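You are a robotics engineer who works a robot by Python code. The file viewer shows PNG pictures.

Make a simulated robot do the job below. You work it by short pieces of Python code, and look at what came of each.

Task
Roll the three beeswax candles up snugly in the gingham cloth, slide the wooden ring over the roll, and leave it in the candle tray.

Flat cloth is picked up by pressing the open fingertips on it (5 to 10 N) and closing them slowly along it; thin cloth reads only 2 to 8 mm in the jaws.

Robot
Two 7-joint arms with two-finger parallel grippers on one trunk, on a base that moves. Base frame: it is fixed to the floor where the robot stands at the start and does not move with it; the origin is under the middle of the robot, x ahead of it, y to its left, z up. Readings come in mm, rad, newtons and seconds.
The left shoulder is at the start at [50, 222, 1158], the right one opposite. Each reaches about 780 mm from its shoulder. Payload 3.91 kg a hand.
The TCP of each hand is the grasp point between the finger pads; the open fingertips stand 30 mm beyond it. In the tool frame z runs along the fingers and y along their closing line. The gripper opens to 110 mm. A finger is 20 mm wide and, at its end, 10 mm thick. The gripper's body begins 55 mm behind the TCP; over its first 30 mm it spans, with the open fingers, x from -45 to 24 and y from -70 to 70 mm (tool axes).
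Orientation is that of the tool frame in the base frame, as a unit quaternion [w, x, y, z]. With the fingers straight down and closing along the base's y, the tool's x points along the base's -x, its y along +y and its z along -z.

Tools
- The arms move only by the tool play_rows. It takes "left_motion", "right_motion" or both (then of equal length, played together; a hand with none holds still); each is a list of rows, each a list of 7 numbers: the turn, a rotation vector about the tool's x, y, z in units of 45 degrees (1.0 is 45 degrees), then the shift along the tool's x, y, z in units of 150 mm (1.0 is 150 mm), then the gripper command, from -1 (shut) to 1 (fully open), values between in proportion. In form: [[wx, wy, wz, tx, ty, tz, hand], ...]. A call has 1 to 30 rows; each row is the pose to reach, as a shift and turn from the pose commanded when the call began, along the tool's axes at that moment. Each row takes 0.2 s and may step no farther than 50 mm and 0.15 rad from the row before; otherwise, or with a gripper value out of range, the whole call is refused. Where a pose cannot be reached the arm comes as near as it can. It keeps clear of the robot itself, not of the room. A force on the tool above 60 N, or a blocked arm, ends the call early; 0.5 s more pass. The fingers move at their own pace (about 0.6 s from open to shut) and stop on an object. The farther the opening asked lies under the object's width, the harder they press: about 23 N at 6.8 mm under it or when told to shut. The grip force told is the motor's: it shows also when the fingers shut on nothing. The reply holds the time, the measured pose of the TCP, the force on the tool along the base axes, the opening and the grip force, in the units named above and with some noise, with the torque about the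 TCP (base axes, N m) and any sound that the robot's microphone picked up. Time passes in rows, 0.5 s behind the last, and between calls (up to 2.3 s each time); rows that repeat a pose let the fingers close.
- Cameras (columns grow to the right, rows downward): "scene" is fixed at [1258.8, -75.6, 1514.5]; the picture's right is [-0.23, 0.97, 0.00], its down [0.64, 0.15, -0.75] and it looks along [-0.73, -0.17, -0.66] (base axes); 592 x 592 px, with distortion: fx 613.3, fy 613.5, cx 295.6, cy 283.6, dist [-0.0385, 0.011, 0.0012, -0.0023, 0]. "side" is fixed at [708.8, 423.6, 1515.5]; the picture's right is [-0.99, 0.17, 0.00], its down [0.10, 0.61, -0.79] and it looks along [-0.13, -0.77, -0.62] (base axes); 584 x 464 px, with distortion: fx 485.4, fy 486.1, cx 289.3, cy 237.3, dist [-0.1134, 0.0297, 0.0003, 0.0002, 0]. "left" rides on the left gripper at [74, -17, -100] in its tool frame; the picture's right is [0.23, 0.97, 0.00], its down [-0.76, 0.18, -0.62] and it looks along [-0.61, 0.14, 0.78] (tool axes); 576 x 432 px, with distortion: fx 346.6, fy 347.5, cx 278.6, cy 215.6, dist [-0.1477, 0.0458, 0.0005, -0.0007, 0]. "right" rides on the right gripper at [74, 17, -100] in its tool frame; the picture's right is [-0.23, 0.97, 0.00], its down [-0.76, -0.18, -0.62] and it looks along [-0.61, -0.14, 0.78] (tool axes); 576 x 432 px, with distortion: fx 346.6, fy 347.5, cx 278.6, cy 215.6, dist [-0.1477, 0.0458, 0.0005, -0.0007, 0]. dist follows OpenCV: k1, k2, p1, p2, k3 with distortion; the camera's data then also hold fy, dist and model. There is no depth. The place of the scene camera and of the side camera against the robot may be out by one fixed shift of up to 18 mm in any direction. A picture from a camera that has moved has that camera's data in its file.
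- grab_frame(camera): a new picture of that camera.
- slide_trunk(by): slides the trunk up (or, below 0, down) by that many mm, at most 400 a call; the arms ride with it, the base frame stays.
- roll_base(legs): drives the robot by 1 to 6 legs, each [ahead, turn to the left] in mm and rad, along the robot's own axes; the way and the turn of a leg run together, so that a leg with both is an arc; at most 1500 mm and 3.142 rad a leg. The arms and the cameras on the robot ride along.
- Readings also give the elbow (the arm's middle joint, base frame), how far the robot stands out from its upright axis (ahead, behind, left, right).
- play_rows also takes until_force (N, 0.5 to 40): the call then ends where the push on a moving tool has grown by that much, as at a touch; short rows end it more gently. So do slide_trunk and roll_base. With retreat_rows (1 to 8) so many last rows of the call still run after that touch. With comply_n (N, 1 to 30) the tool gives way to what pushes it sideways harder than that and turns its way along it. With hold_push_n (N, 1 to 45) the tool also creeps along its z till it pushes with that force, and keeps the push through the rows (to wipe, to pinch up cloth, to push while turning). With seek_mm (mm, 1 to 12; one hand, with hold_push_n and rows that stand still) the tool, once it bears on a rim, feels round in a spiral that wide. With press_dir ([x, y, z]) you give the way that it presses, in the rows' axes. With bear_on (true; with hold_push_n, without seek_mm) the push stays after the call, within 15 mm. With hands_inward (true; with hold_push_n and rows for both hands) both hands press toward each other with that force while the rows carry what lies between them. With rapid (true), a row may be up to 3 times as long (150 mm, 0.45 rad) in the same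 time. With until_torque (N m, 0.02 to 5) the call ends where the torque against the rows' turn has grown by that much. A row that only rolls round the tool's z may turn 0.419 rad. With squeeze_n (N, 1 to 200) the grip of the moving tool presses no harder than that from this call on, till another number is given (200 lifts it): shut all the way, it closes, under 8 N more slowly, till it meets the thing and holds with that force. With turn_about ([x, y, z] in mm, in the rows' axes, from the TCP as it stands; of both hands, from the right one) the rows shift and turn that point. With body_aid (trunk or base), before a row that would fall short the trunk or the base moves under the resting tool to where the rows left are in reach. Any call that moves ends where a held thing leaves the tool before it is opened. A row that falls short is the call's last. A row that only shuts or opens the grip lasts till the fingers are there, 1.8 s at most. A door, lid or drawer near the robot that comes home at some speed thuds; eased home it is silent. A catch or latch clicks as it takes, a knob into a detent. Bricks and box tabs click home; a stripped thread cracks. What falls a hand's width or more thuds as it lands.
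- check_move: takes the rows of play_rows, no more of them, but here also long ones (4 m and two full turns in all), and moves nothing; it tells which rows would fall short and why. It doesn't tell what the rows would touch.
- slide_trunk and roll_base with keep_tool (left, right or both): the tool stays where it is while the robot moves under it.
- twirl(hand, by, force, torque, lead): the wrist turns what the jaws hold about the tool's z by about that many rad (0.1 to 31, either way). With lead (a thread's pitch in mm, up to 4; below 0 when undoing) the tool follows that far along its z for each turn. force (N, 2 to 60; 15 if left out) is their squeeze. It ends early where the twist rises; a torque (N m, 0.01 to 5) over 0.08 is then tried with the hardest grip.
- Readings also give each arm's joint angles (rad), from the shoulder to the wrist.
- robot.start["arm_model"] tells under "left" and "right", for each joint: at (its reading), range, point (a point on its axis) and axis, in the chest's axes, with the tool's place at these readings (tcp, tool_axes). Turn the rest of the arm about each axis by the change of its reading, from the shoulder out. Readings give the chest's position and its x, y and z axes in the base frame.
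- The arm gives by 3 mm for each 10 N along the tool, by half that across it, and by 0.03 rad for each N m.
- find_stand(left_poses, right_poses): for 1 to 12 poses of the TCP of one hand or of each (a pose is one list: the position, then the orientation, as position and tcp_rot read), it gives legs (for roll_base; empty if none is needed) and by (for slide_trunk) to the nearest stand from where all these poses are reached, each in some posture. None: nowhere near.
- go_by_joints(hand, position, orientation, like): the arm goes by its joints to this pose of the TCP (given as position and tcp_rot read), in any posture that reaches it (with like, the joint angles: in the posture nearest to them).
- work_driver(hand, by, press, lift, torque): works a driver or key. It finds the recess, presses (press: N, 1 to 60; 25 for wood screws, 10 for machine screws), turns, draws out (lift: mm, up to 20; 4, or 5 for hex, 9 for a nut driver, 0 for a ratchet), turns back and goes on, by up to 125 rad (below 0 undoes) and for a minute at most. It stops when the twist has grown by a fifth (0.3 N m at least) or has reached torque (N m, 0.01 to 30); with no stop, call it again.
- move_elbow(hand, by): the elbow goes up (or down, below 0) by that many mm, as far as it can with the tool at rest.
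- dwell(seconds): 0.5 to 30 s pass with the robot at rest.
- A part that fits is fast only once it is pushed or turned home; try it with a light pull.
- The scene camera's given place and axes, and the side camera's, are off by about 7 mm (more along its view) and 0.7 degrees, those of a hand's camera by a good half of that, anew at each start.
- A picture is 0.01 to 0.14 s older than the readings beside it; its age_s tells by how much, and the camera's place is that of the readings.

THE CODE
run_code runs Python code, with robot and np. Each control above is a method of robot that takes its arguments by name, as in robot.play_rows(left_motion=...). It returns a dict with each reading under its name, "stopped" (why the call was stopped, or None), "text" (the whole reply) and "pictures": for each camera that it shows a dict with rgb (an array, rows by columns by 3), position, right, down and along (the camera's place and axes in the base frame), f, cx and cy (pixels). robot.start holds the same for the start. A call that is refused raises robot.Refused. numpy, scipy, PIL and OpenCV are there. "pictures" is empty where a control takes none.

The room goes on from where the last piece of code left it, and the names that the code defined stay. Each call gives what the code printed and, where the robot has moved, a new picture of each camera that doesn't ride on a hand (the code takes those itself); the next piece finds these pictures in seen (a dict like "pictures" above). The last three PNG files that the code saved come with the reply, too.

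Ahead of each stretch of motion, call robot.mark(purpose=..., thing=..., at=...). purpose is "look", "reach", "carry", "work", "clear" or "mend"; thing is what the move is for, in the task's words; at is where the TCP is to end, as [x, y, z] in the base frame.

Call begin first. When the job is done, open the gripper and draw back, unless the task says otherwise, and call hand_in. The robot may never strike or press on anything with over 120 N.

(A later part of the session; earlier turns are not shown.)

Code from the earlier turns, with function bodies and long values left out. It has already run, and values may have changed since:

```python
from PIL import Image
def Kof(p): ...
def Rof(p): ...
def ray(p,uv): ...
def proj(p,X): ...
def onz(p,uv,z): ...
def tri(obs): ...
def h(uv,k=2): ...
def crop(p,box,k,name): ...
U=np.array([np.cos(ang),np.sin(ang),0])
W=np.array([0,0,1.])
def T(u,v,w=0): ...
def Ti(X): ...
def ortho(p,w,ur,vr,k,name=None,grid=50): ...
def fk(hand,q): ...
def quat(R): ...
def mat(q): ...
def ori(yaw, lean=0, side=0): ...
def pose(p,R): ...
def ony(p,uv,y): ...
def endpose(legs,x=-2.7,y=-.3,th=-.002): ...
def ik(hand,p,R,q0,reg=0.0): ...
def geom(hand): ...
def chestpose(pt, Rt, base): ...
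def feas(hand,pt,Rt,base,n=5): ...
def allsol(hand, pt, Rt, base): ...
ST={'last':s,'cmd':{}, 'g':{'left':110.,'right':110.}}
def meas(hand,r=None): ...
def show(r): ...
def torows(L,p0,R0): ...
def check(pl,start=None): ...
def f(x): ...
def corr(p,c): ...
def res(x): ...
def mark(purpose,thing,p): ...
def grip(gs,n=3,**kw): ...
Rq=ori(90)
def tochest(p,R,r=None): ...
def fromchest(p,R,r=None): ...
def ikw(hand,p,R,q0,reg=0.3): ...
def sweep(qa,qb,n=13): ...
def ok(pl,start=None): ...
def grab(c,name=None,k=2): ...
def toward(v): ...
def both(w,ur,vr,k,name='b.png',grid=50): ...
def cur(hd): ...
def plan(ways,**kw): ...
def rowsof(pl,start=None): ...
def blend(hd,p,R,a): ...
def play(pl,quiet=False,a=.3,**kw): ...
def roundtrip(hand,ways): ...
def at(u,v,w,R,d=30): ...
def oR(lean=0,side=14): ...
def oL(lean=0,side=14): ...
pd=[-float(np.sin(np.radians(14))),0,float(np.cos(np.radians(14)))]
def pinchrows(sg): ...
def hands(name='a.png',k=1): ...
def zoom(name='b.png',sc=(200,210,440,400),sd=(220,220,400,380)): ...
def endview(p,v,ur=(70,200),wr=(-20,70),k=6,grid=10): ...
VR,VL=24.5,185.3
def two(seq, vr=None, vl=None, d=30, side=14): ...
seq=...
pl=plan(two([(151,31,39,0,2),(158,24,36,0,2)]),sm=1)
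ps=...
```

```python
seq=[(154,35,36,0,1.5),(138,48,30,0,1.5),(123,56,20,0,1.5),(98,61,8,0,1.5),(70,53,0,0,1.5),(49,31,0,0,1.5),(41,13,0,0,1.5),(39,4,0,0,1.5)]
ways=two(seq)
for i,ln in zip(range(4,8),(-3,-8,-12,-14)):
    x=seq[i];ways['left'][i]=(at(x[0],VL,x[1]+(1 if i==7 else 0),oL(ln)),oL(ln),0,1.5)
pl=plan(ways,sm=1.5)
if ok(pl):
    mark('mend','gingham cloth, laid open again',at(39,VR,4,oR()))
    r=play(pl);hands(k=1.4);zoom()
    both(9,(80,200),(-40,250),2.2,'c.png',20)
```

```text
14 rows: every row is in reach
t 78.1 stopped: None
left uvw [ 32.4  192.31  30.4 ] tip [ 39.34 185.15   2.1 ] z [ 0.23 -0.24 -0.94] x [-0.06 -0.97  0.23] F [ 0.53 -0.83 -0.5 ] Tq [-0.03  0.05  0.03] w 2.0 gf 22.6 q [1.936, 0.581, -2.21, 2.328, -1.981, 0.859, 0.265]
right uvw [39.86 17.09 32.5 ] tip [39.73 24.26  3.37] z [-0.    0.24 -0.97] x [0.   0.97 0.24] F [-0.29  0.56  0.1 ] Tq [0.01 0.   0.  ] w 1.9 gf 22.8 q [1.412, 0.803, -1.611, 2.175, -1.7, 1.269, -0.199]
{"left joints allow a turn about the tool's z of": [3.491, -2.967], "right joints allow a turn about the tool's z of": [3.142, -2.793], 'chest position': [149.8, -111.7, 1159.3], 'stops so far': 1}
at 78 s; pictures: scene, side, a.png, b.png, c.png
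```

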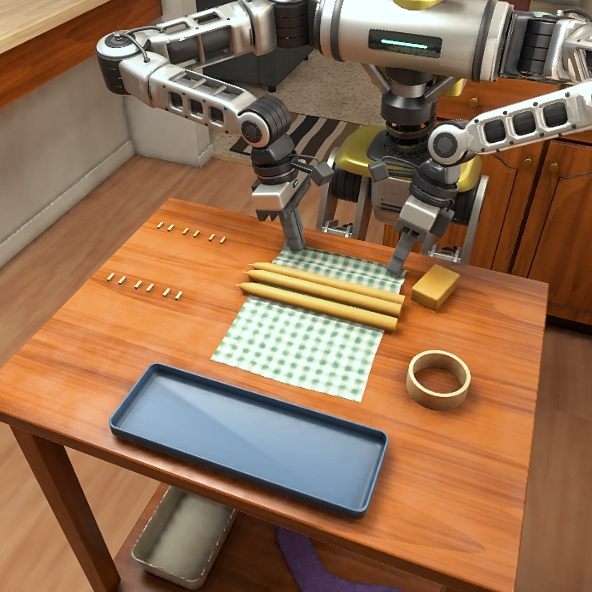

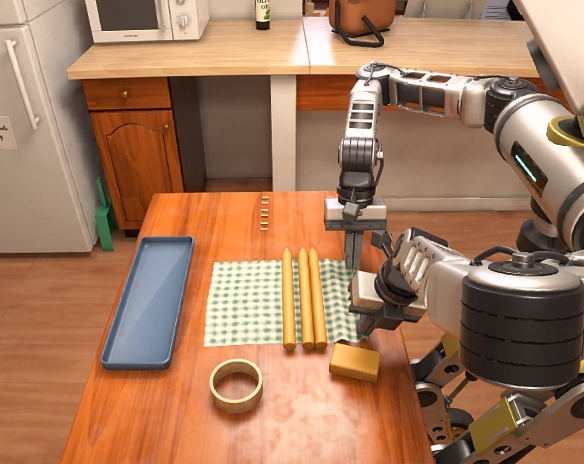

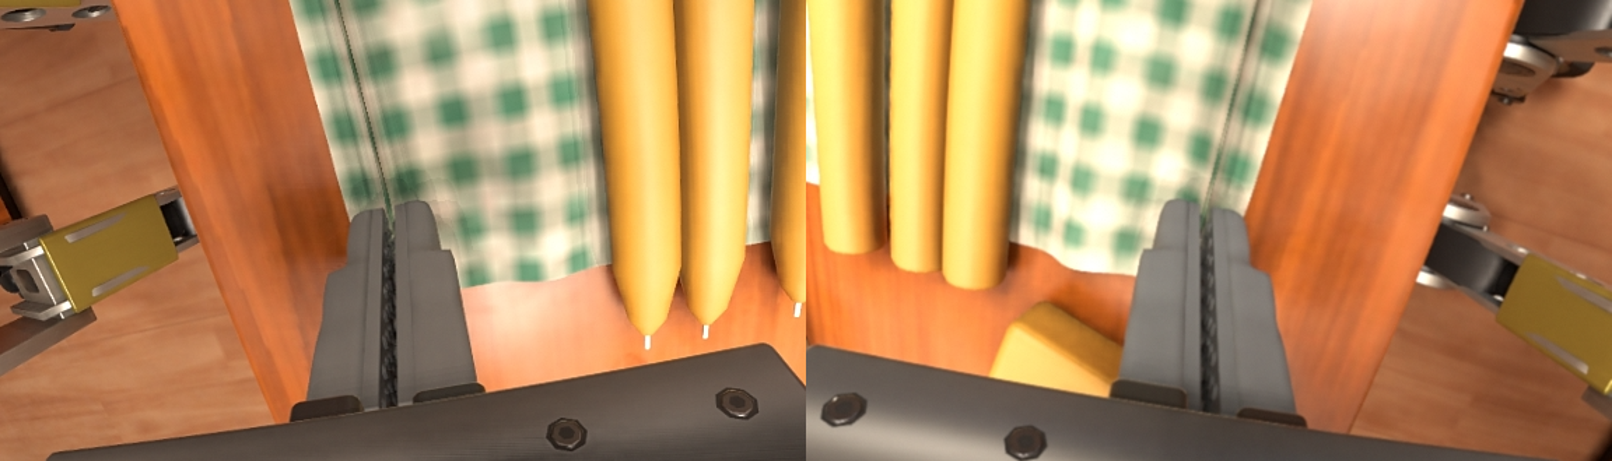

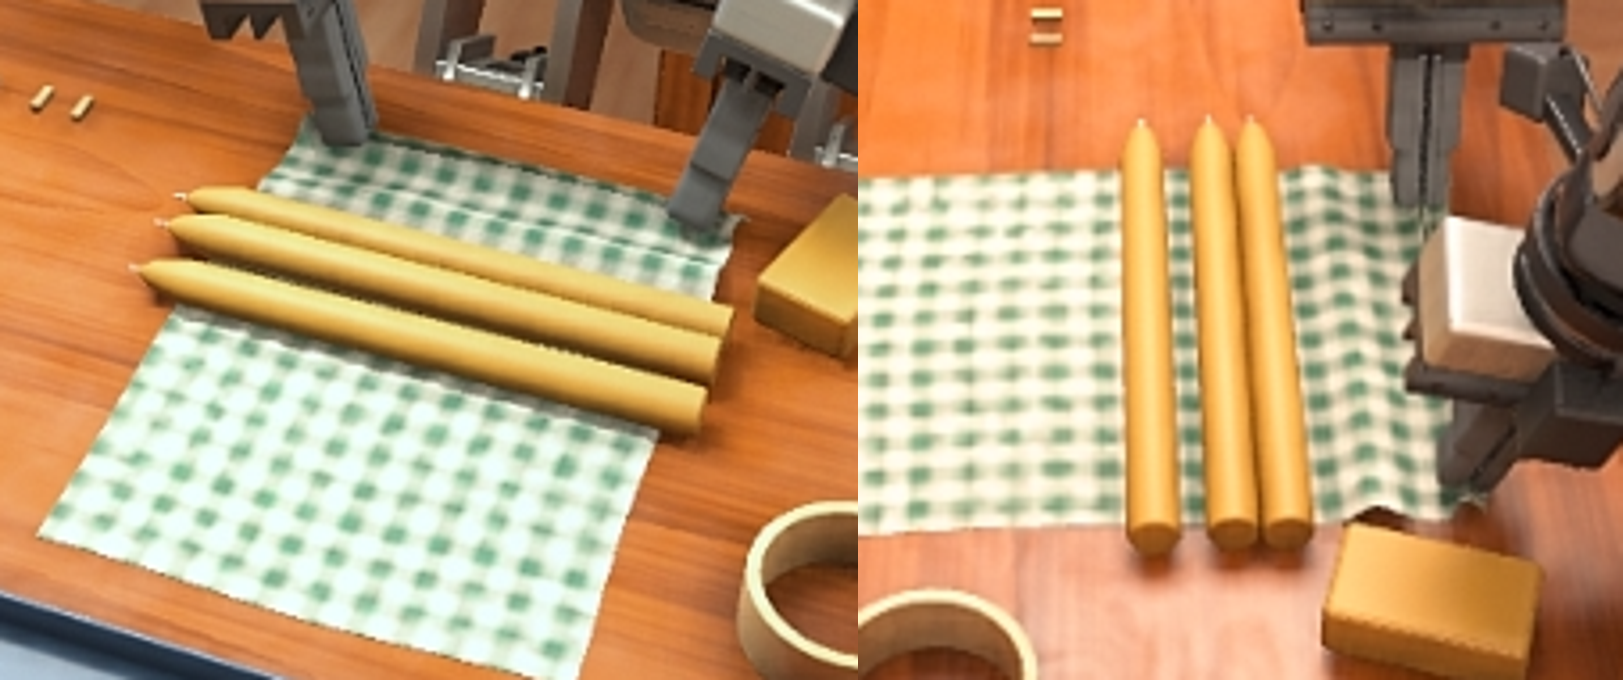

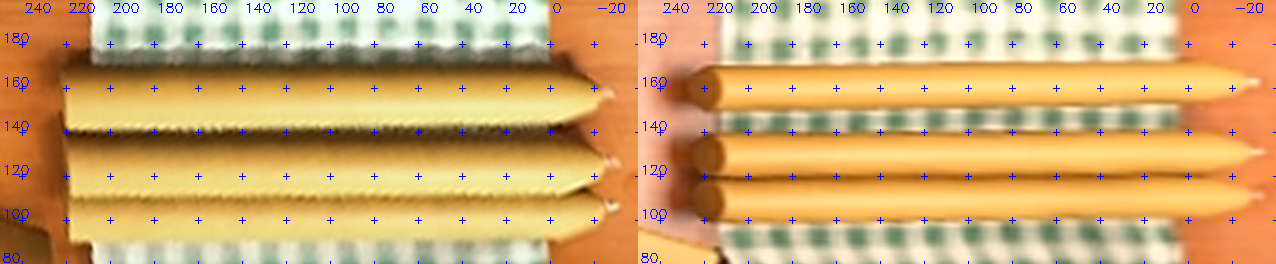

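```python
p0,R0=cur('right')
ways={'right':[(p0+2*W,R0,14,1.5),(p0+32*W+5*U,R0,24,1.5),(T(150,90,78),ori(90,0,-2),24),(T(164.5,102,68),Rq,24),(T(164.5,102,53),Rq,24,1.5)]}
pl=plan(ways,sm=1.5)
if ok(pl):
    mark('mend','front beeswax candle',T(164.5,102,35.5))
    r=play(pl);p=grab('right','a.png');zoom()
    ortho(p,9,(90,200),(20,160),5,'c.png',10)
```

```text
10 rows: every row is in reach
t 80.6 stopped: None
left uvw [ 32.47 192.52  30.6 ] tip [ 39.41 185.36   2.3 ] z [ 0.23 -0.24 -0.94] x [-0.06 -0.97  0.23] F [-0.75  0.29  0.5 ] Tq [ 0.    0.04 -0.03] w 2.0 gf 22.9 q [1.937, 0.581, -2.211, 2.328, -1.979, 0.859, 0.264]
right uvw [164.45 103.94  51.9 ] tip [164.5 103.9  21.9] z [ 0. -0. -1.] x [-0.  1. -0.] F [ 0.07  0.21 -0.3 ] Tq [-0.02 -0.02 -0.03] w 23.7 gf 0.1 q [1.529, 0.239, -1.618, 1.438, -1.604, 1.51, -0.37]
{"right joints allow a turn about the tool's z of": [3.316, -2.618], 'chest position': [149.9, -111.6, 1159.3], 'stops so far': 1}
at 81 s; pictures: scene, side, a.png, b.png, c.png
```

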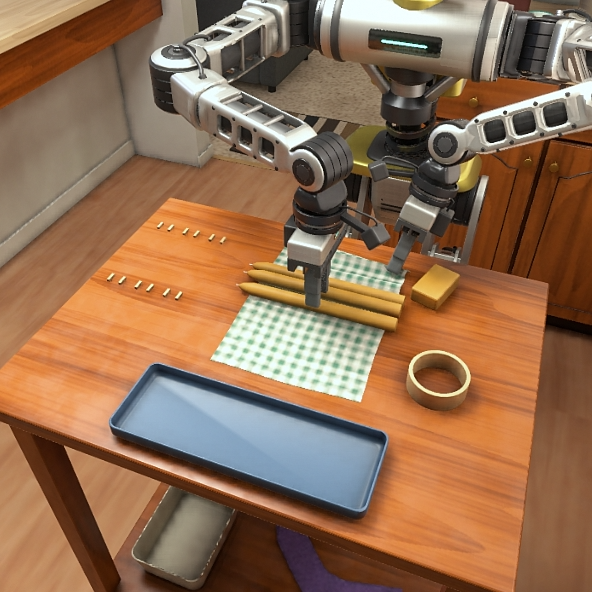

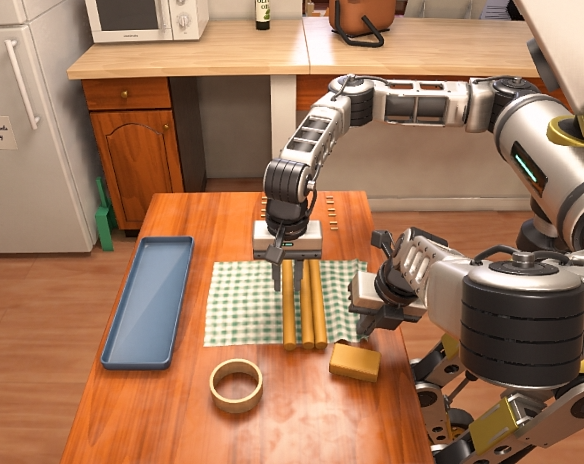

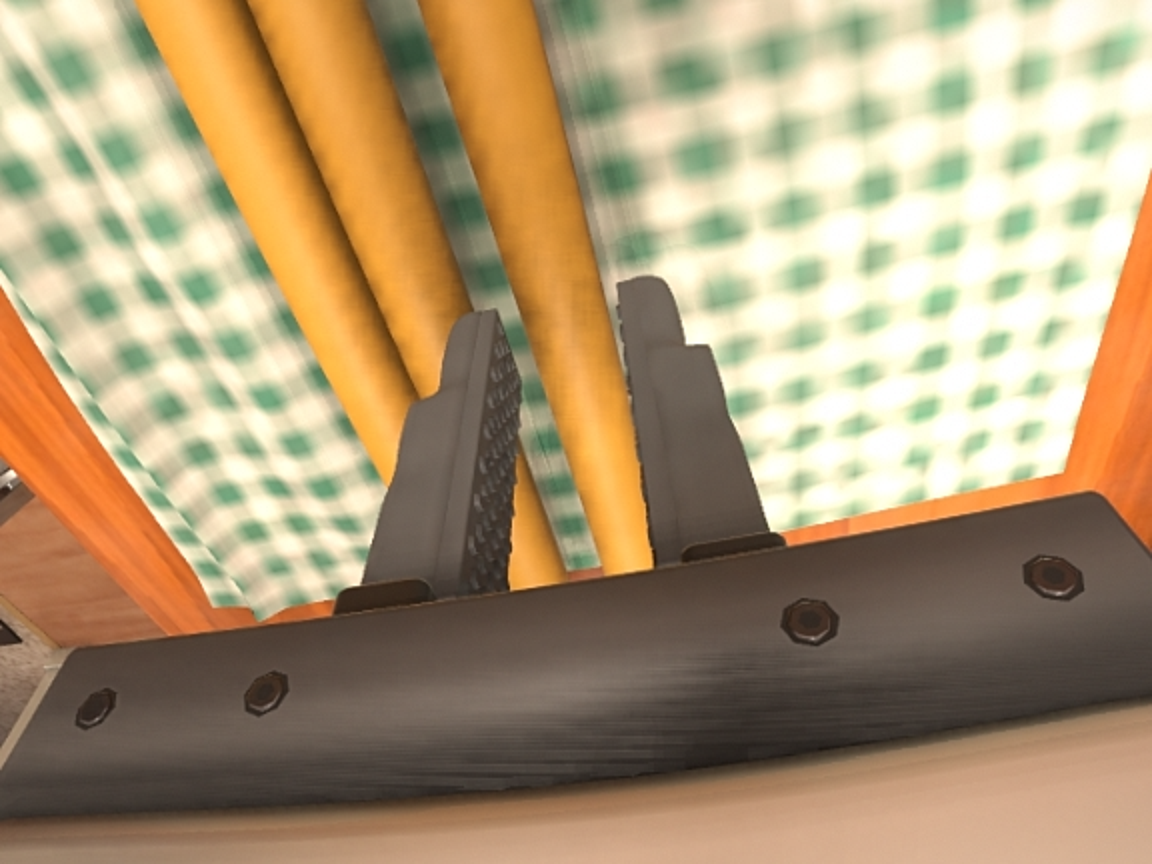

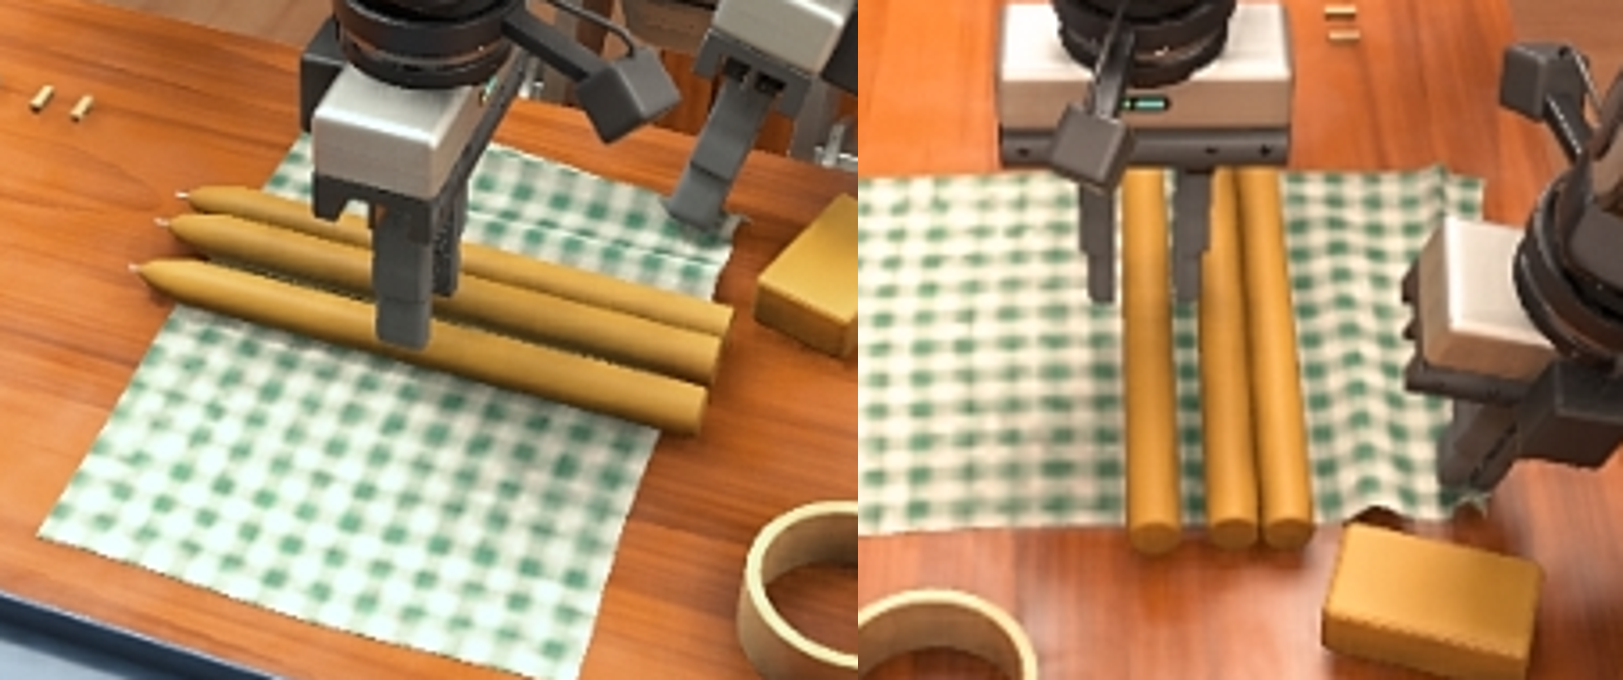

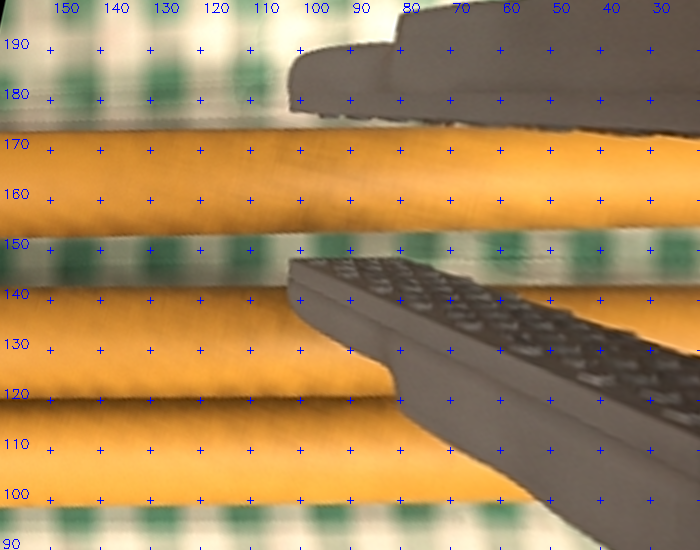

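```python
r=play(plan({'right':[(T(165,103,35.5),Rq,24,3.5)]},sm=1),quiet=True)
r=grip({'right':0},1,squeeze_n=15)
if 17<r['right_width']<23:
    mark('mend','front beeswax candle, onto the other two',T(121.5,102,53))
    r=play(plan({'right':[(T(165,103,62),Rq,0,2),(T(140,102,68),Rq,0,1.2),(T(121.5,102,64),Rq,0,1.5),(T(121.5,102,59),Rq,0,1)]},sm=1.5))
    p=grab('right','a.png');crop(grab('side'),(270,230,350,360),7,'b.png')
```

```text
t 82.6 stopped: None
left uvw [ 32.47 192.52  30.6 ] tip [ 39.41 185.36   2.3 ] z [ 0.23 -0.24 -0.94] x [-0.06 -0.97  0.23] F [-0.4  -0.67 -0.7 ] Tq [-0.01  0.02 -0.02] w 2.0 gf 23.5 q [1.937, 0.581, -2.211, 2.328, -1.979, 0.859, 0.264]
right uvw [165.46 101.37  35.6 ] tip [165.54 101.37   5.6 ] z [ 0.  0. -1.] x [-0.  1.  0.] F [-0.11  0.08  0.  ] Tq [-0.03 -0.   -0.02] w 19.6 gf 13.6 q [1.499, 0.239, -1.637, 1.431, -1.63, 1.48, -0.374]
{"right joints allow a turn about the tool's z of": [3.316, -2.618], 'chest position': [149.8, -111.7, 1159.3], 'stops so far': 1}
t 84.5 stopped: None
left uvw [ 32.57 192.54  30.6 ] tip [ 39.51 185.38   2.3 ] z [ 0.23 -0.24 -0.94] x [-0.06 -0.97  0.23] F [0.1  0.02 0.6 ] Tq [ 0.01 -0.01 -0.01] w 2.0 gf 23.0 q [1.937, 0.581, -2.21, 2.328, -1.977, 0.859, 0.264]
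right uvw [121.09 101.69  57.8 ] tip [121.18 101.61  27.8 ] z [ 0. -0. -1.] x [-0.  1. -0.] F [ 0.24  0.44 -0.5 ] Tq [ 0.01 -0.01 -0.02] w 19.6 gf 13.3 q [1.538, 0.295, -1.614, 1.642, -1.607, 1.52, -0.22]
{"right joints allow a turn about the tool's z of": [3.142, -2.793], 'chest position': [149.9, -111.7, 1159.3], 'stops so far': 1}
at 85 s; pictures: scene, side, a.png, b.png
```

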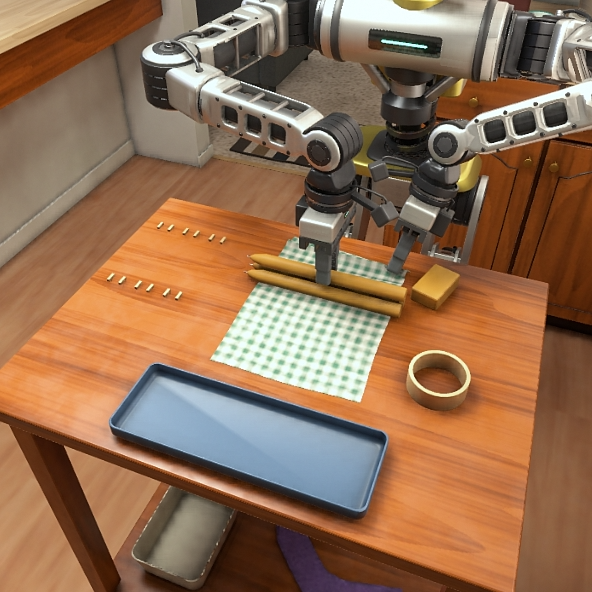

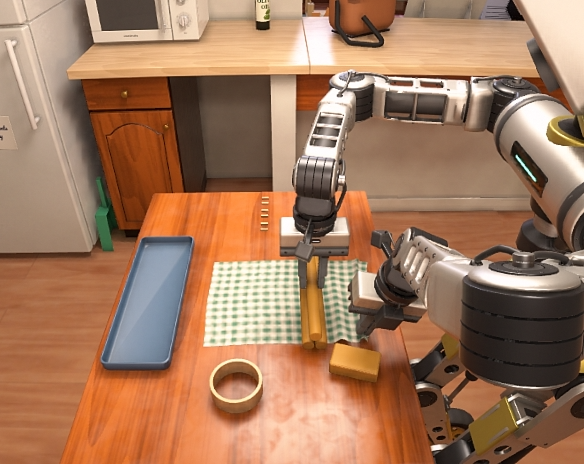

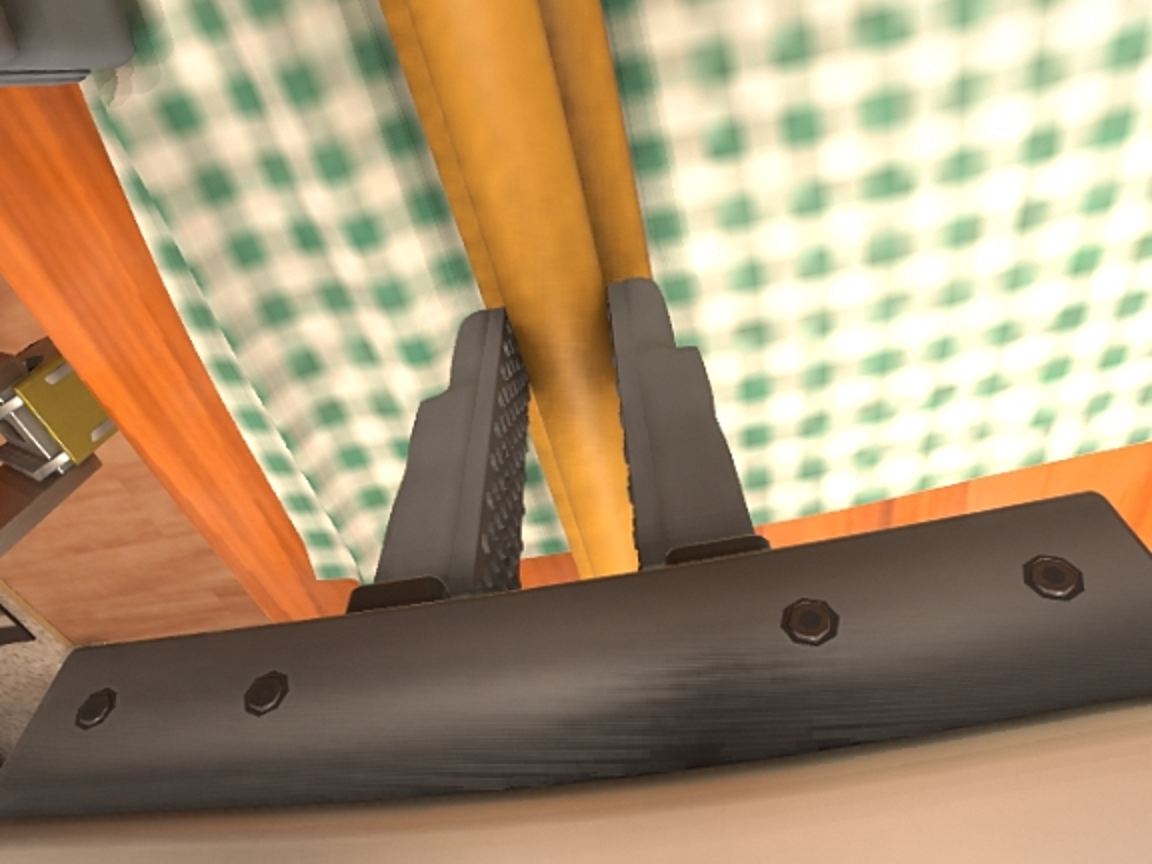

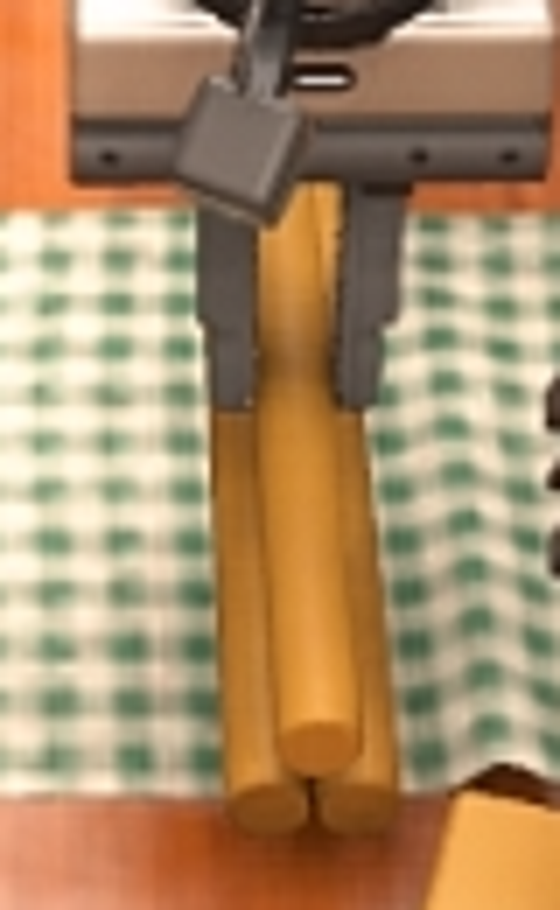

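```python
r=play(plan({'right':[(T(121.5,102,52.6),Rq,0,4)]},sm=1),until_force=2)
p0,R0=cur('right')
pl=plan({'right':[(p0,R0,30,2),(p0+28*W,R0,30,2),(at(45,32,52,oR()),oR(),34),(at(36,25,32,oR()),oR(),34),(at(36,25,20,oR()),oR(),34,1.5)]})
if ok(pl):
    mark('reach','near edge of the gingham cloth',at(36,25,1,oR()))
    r=play(pl);p=grab('right','a.png');zoom()
    Image.fromarray(np.hstack([ortho(p,-2,(-10,100),(-30,90),5,None,10)[:540],endview(p,1,(0,110),(-20,70))])).save('c.png')
```

```text
t 86.0 stopped: None
left uvw [ 32.57 192.54  30.6 ] tip [ 39.51 185.38   2.3 ] z [ 0.23 -0.24 -0.94] x [-0.06 -0.97  0.23] F [-0.81 -0.63  0.6 ] Tq [ 0.    0.   -0.01] w 2.0 gf 23.0 q [1.937, 0.581, -2.211, 2.328, -1.979, 0.859, 0.264]
right uvw [121.67 102.49  53.4 ] tip [121.8  102.54  23.4 ] z [ 0.  0. -1.] x [-0.  1.  0.] F [-0.51  0.02  0.4 ] Tq [ 0.05 -0.    0.  ] w 19.6 gf 13.3 q [1.527, 0.295, -1.621, 1.637, -1.618, 1.51, -0.223]
{"right joints allow a turn about the tool's z of": [3.142, -2.618], 'chest position': [149.9, -111.7, 1159.3], 'stops so far': 1}
11 rows: every row is in reach
t 88.8 stopped: None
left uvw [ 32.47 192.52  30.6 ] tip [ 39.41 185.36   2.3 ] z [ 0.23 -0.24 -0.94] x [-0.06 -0.97  0.23] F [-0.26  0.36  0.4 ] Tq [ 0.01  0.   -0.01] w 2.0 gf 22.5 q [1.941, 0.581, -2.208, 2.33, -1.97, 0.859, 0.26]
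right uvw [36.18 17.94 50.3 ] tip [36.15 25.28 21.21] z [-0.    0.24 -0.97] x [0.01 0.97 0.24] F [ 0.26 -0.36 -0.5 ] Tq [ 0.05 -0.    0.03] w 32.8 gf 0.0 q [1.44, 0.81, -1.573, 2.199, -1.655, 1.302, -0.183]
{"right joints allow a turn about the tool's z of": [3.142, -2.793], 'chest position': [150.2, -111.9, 1157.1], 'stops so far': 1}
at 89 s; pictures: scene, side, a.png, b.png, c.png
```

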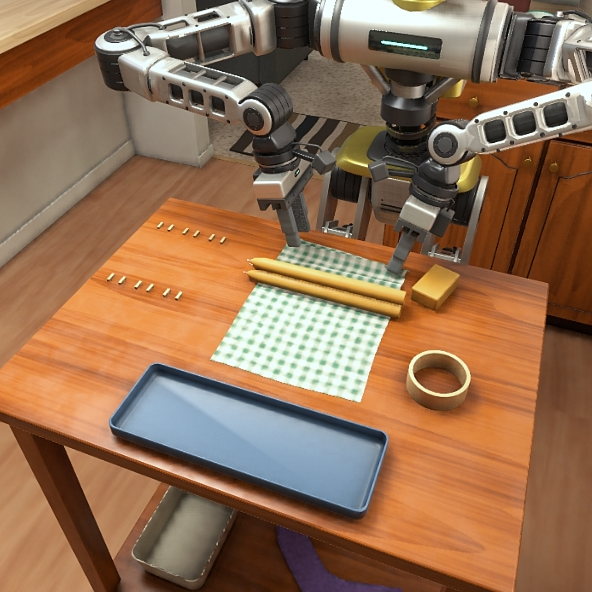

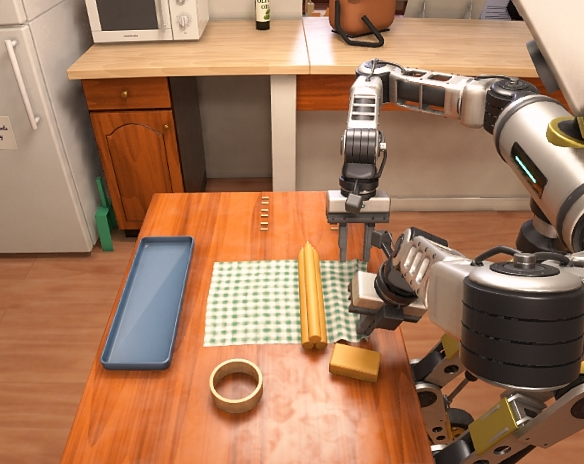

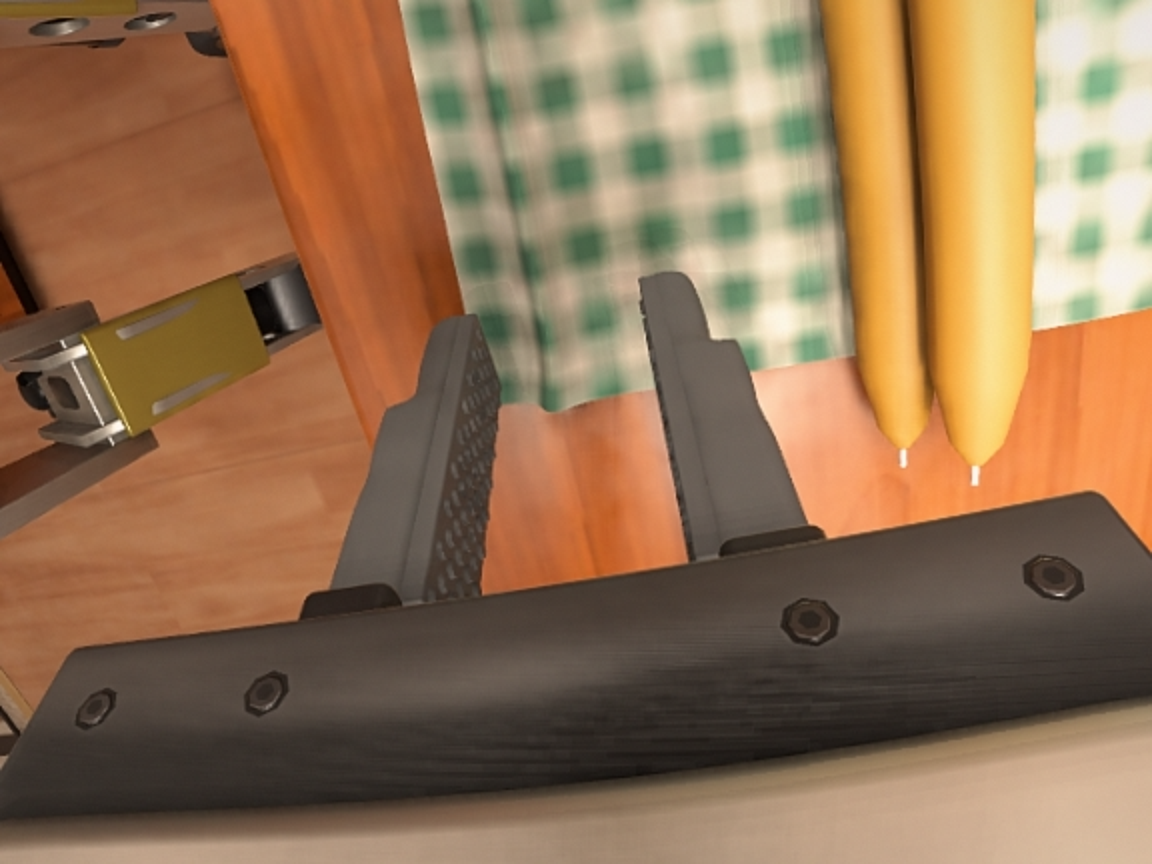

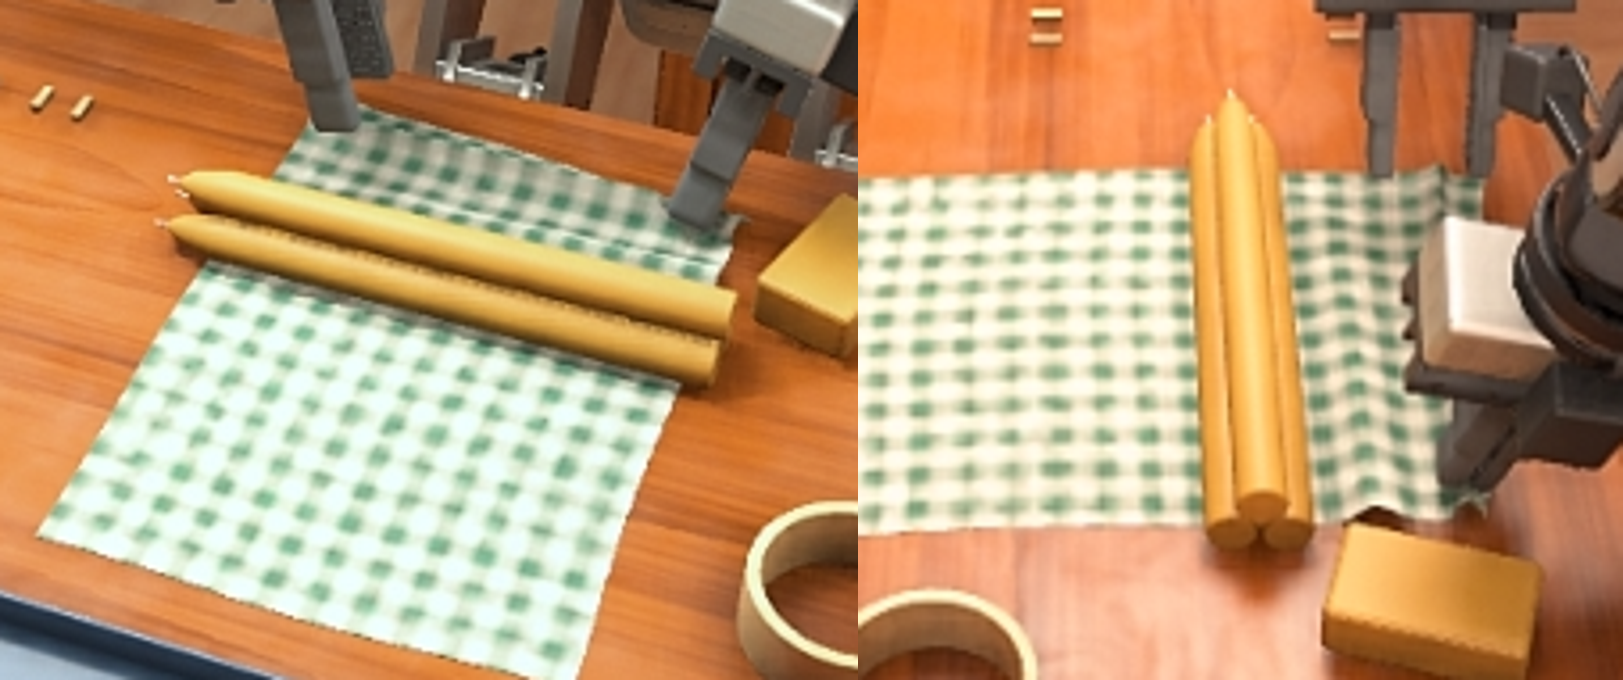

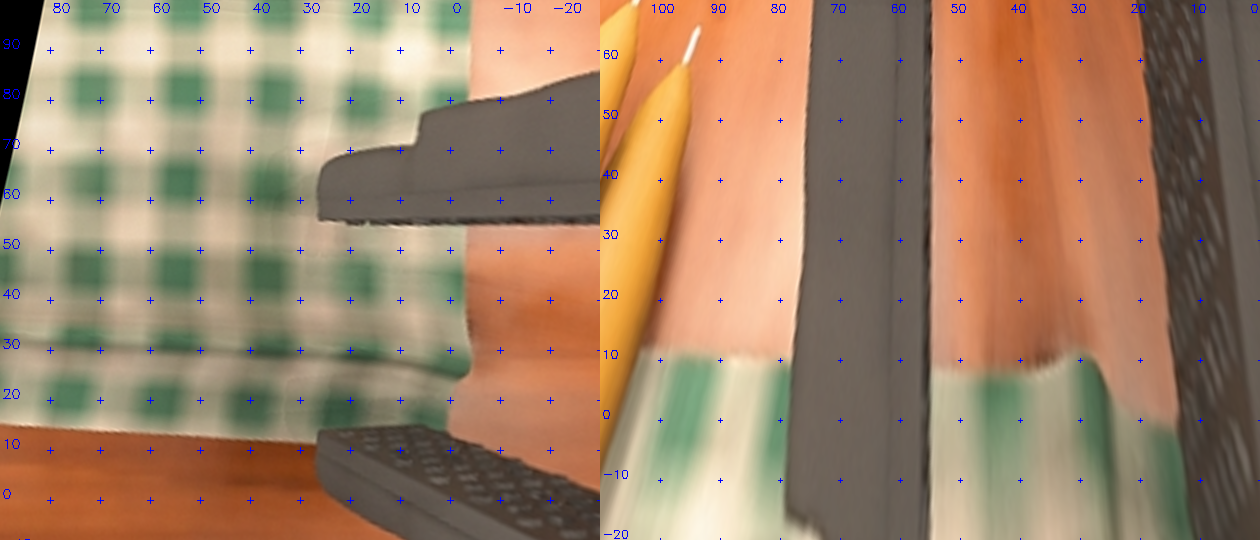

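```python
r=play(plan({'right':[(at(31,25,13,oR()),oR(),24,1.5),(at(31,25,3.5,oR()),oR(),24,1.5)]},sm=1),quiet=True)
mark('work','near edge of the gingham cloth',at(42,25,0,oR()))
rows=[[0,0,0,0,0,0,24/55-1]]*4+[[0,0,0,0,13*min(i/7,1)/150,0,max(24*(1-i/7),0)/55-1] for i in range(1,10)]
r=robot.play_rows(right_motion=rows,hold_push_n=7,press_dir=pd,squeeze_n=200);ST['last']=r;show(r);ST['g']['right']=0
hands(k=1.4);zoom()
```

```text
t 92.6 stopped: None
left uvw [ 31.86 192.53  30.7 ] tip [ 38.8  185.37   2.4 ] z [ 0.23 -0.24 -0.94] x [-0.06 -0.97  0.23] F [-0.49 -0.78 -0.1 ] Tq [ 0.   -0.01  0.  ] w 2.0 gf 23.0 q [1.941, 0.583, -2.208, 2.332, -1.972, 0.859, 0.262]
right uvw [44.56 18.12 28.3 ] tip [44.53 25.42 -0.8 ] z [-0.    0.24 -0.97] x [-0.    0.97  0.24] F [-2.62  1.21  7.2 ] Tq [ 0.06  0.1  -0.01] w 2.0 gf 23.2 q [1.396, 0.796, -1.597, 2.154, -1.703, 1.274, -0.216]
{"right joints allow a turn about the tool's z of": [3.142, -2.793], 'chest position': [149.8, -111.7, 1157.1], 'stops so far': 1}
at 93 s; pictures: scene, side, a.png, b.png
```

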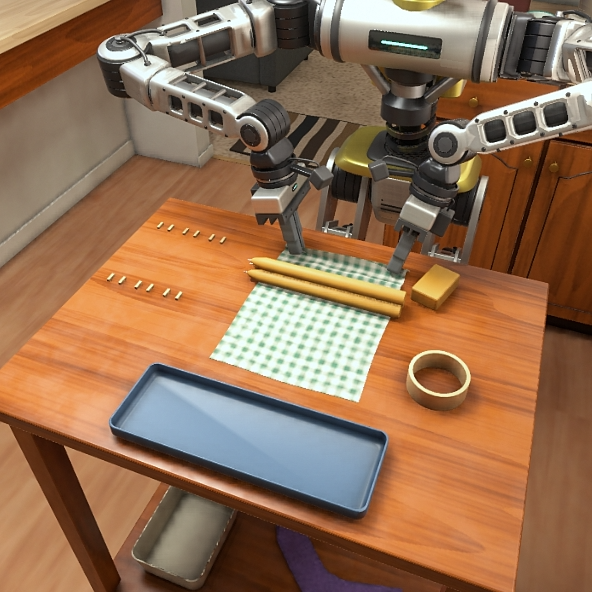

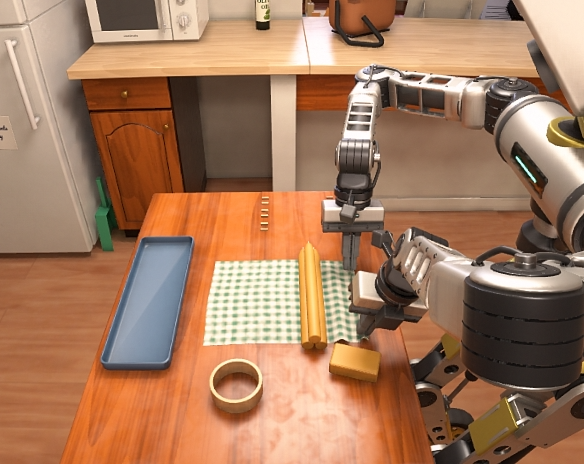

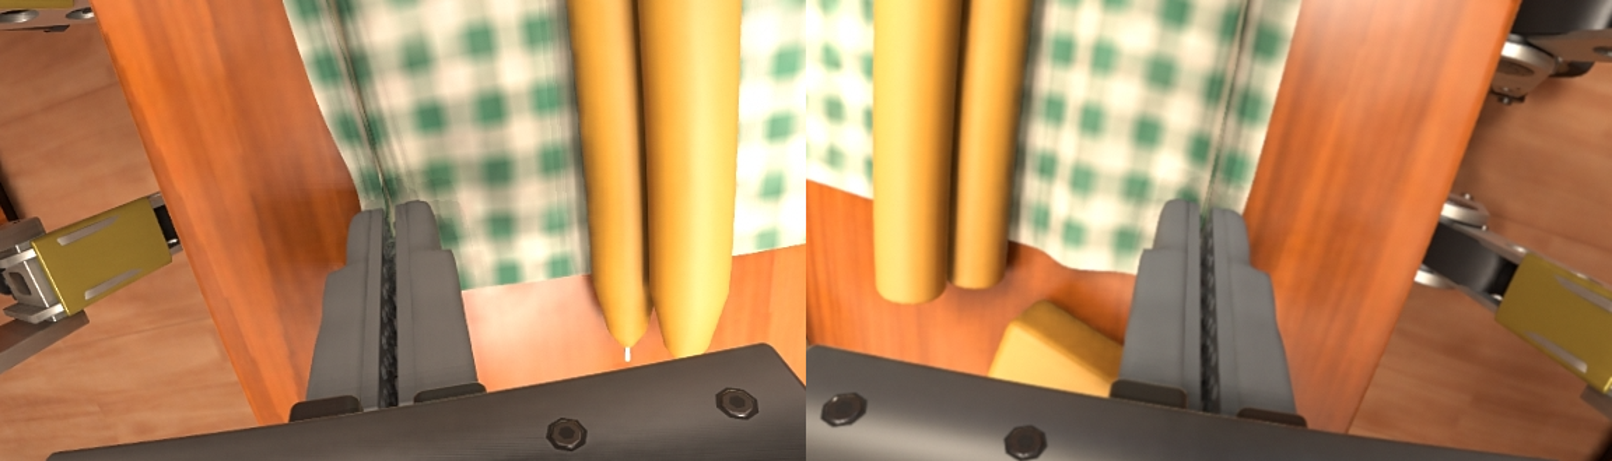

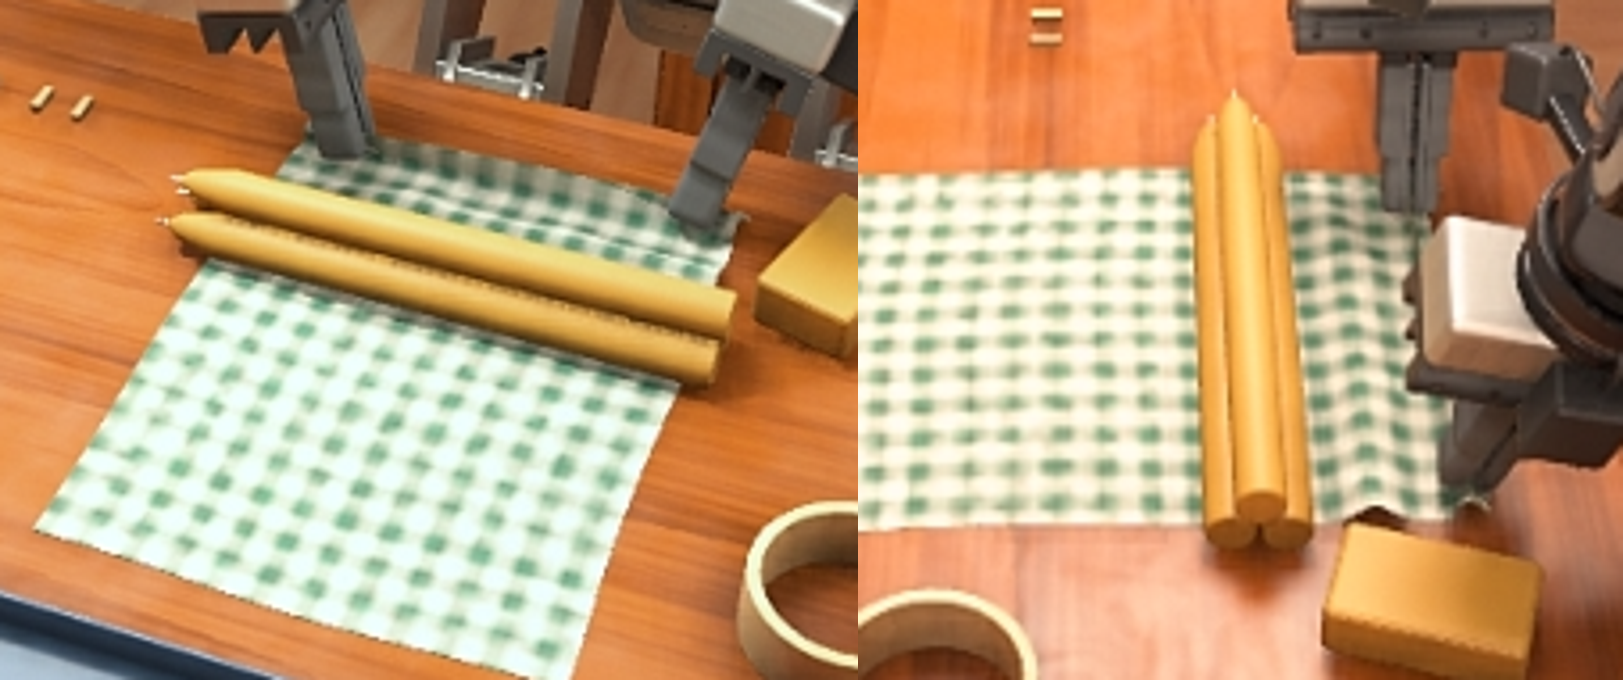

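```python
pa=grab('right');pb=grab('left');ps=grab('side')
Image.fromarray(np.hstack([ortho(pb,-2,(10,140),(120,230),5,None,10),ortho(pa,-2,(10,140),(-30,90),5,None,10)])).save('a.png')
Image.fromarray(np.hstack([endview(ps,211,(0,160),(-20,50),5),endview(ps,0,(0,160),(-20,50),5)])).save('b.png')
both(9,(20,320),(-40,250),2.2,'c.png',20)
```

```text
at 93 s; pictures: a.png, b.png, c.png
```

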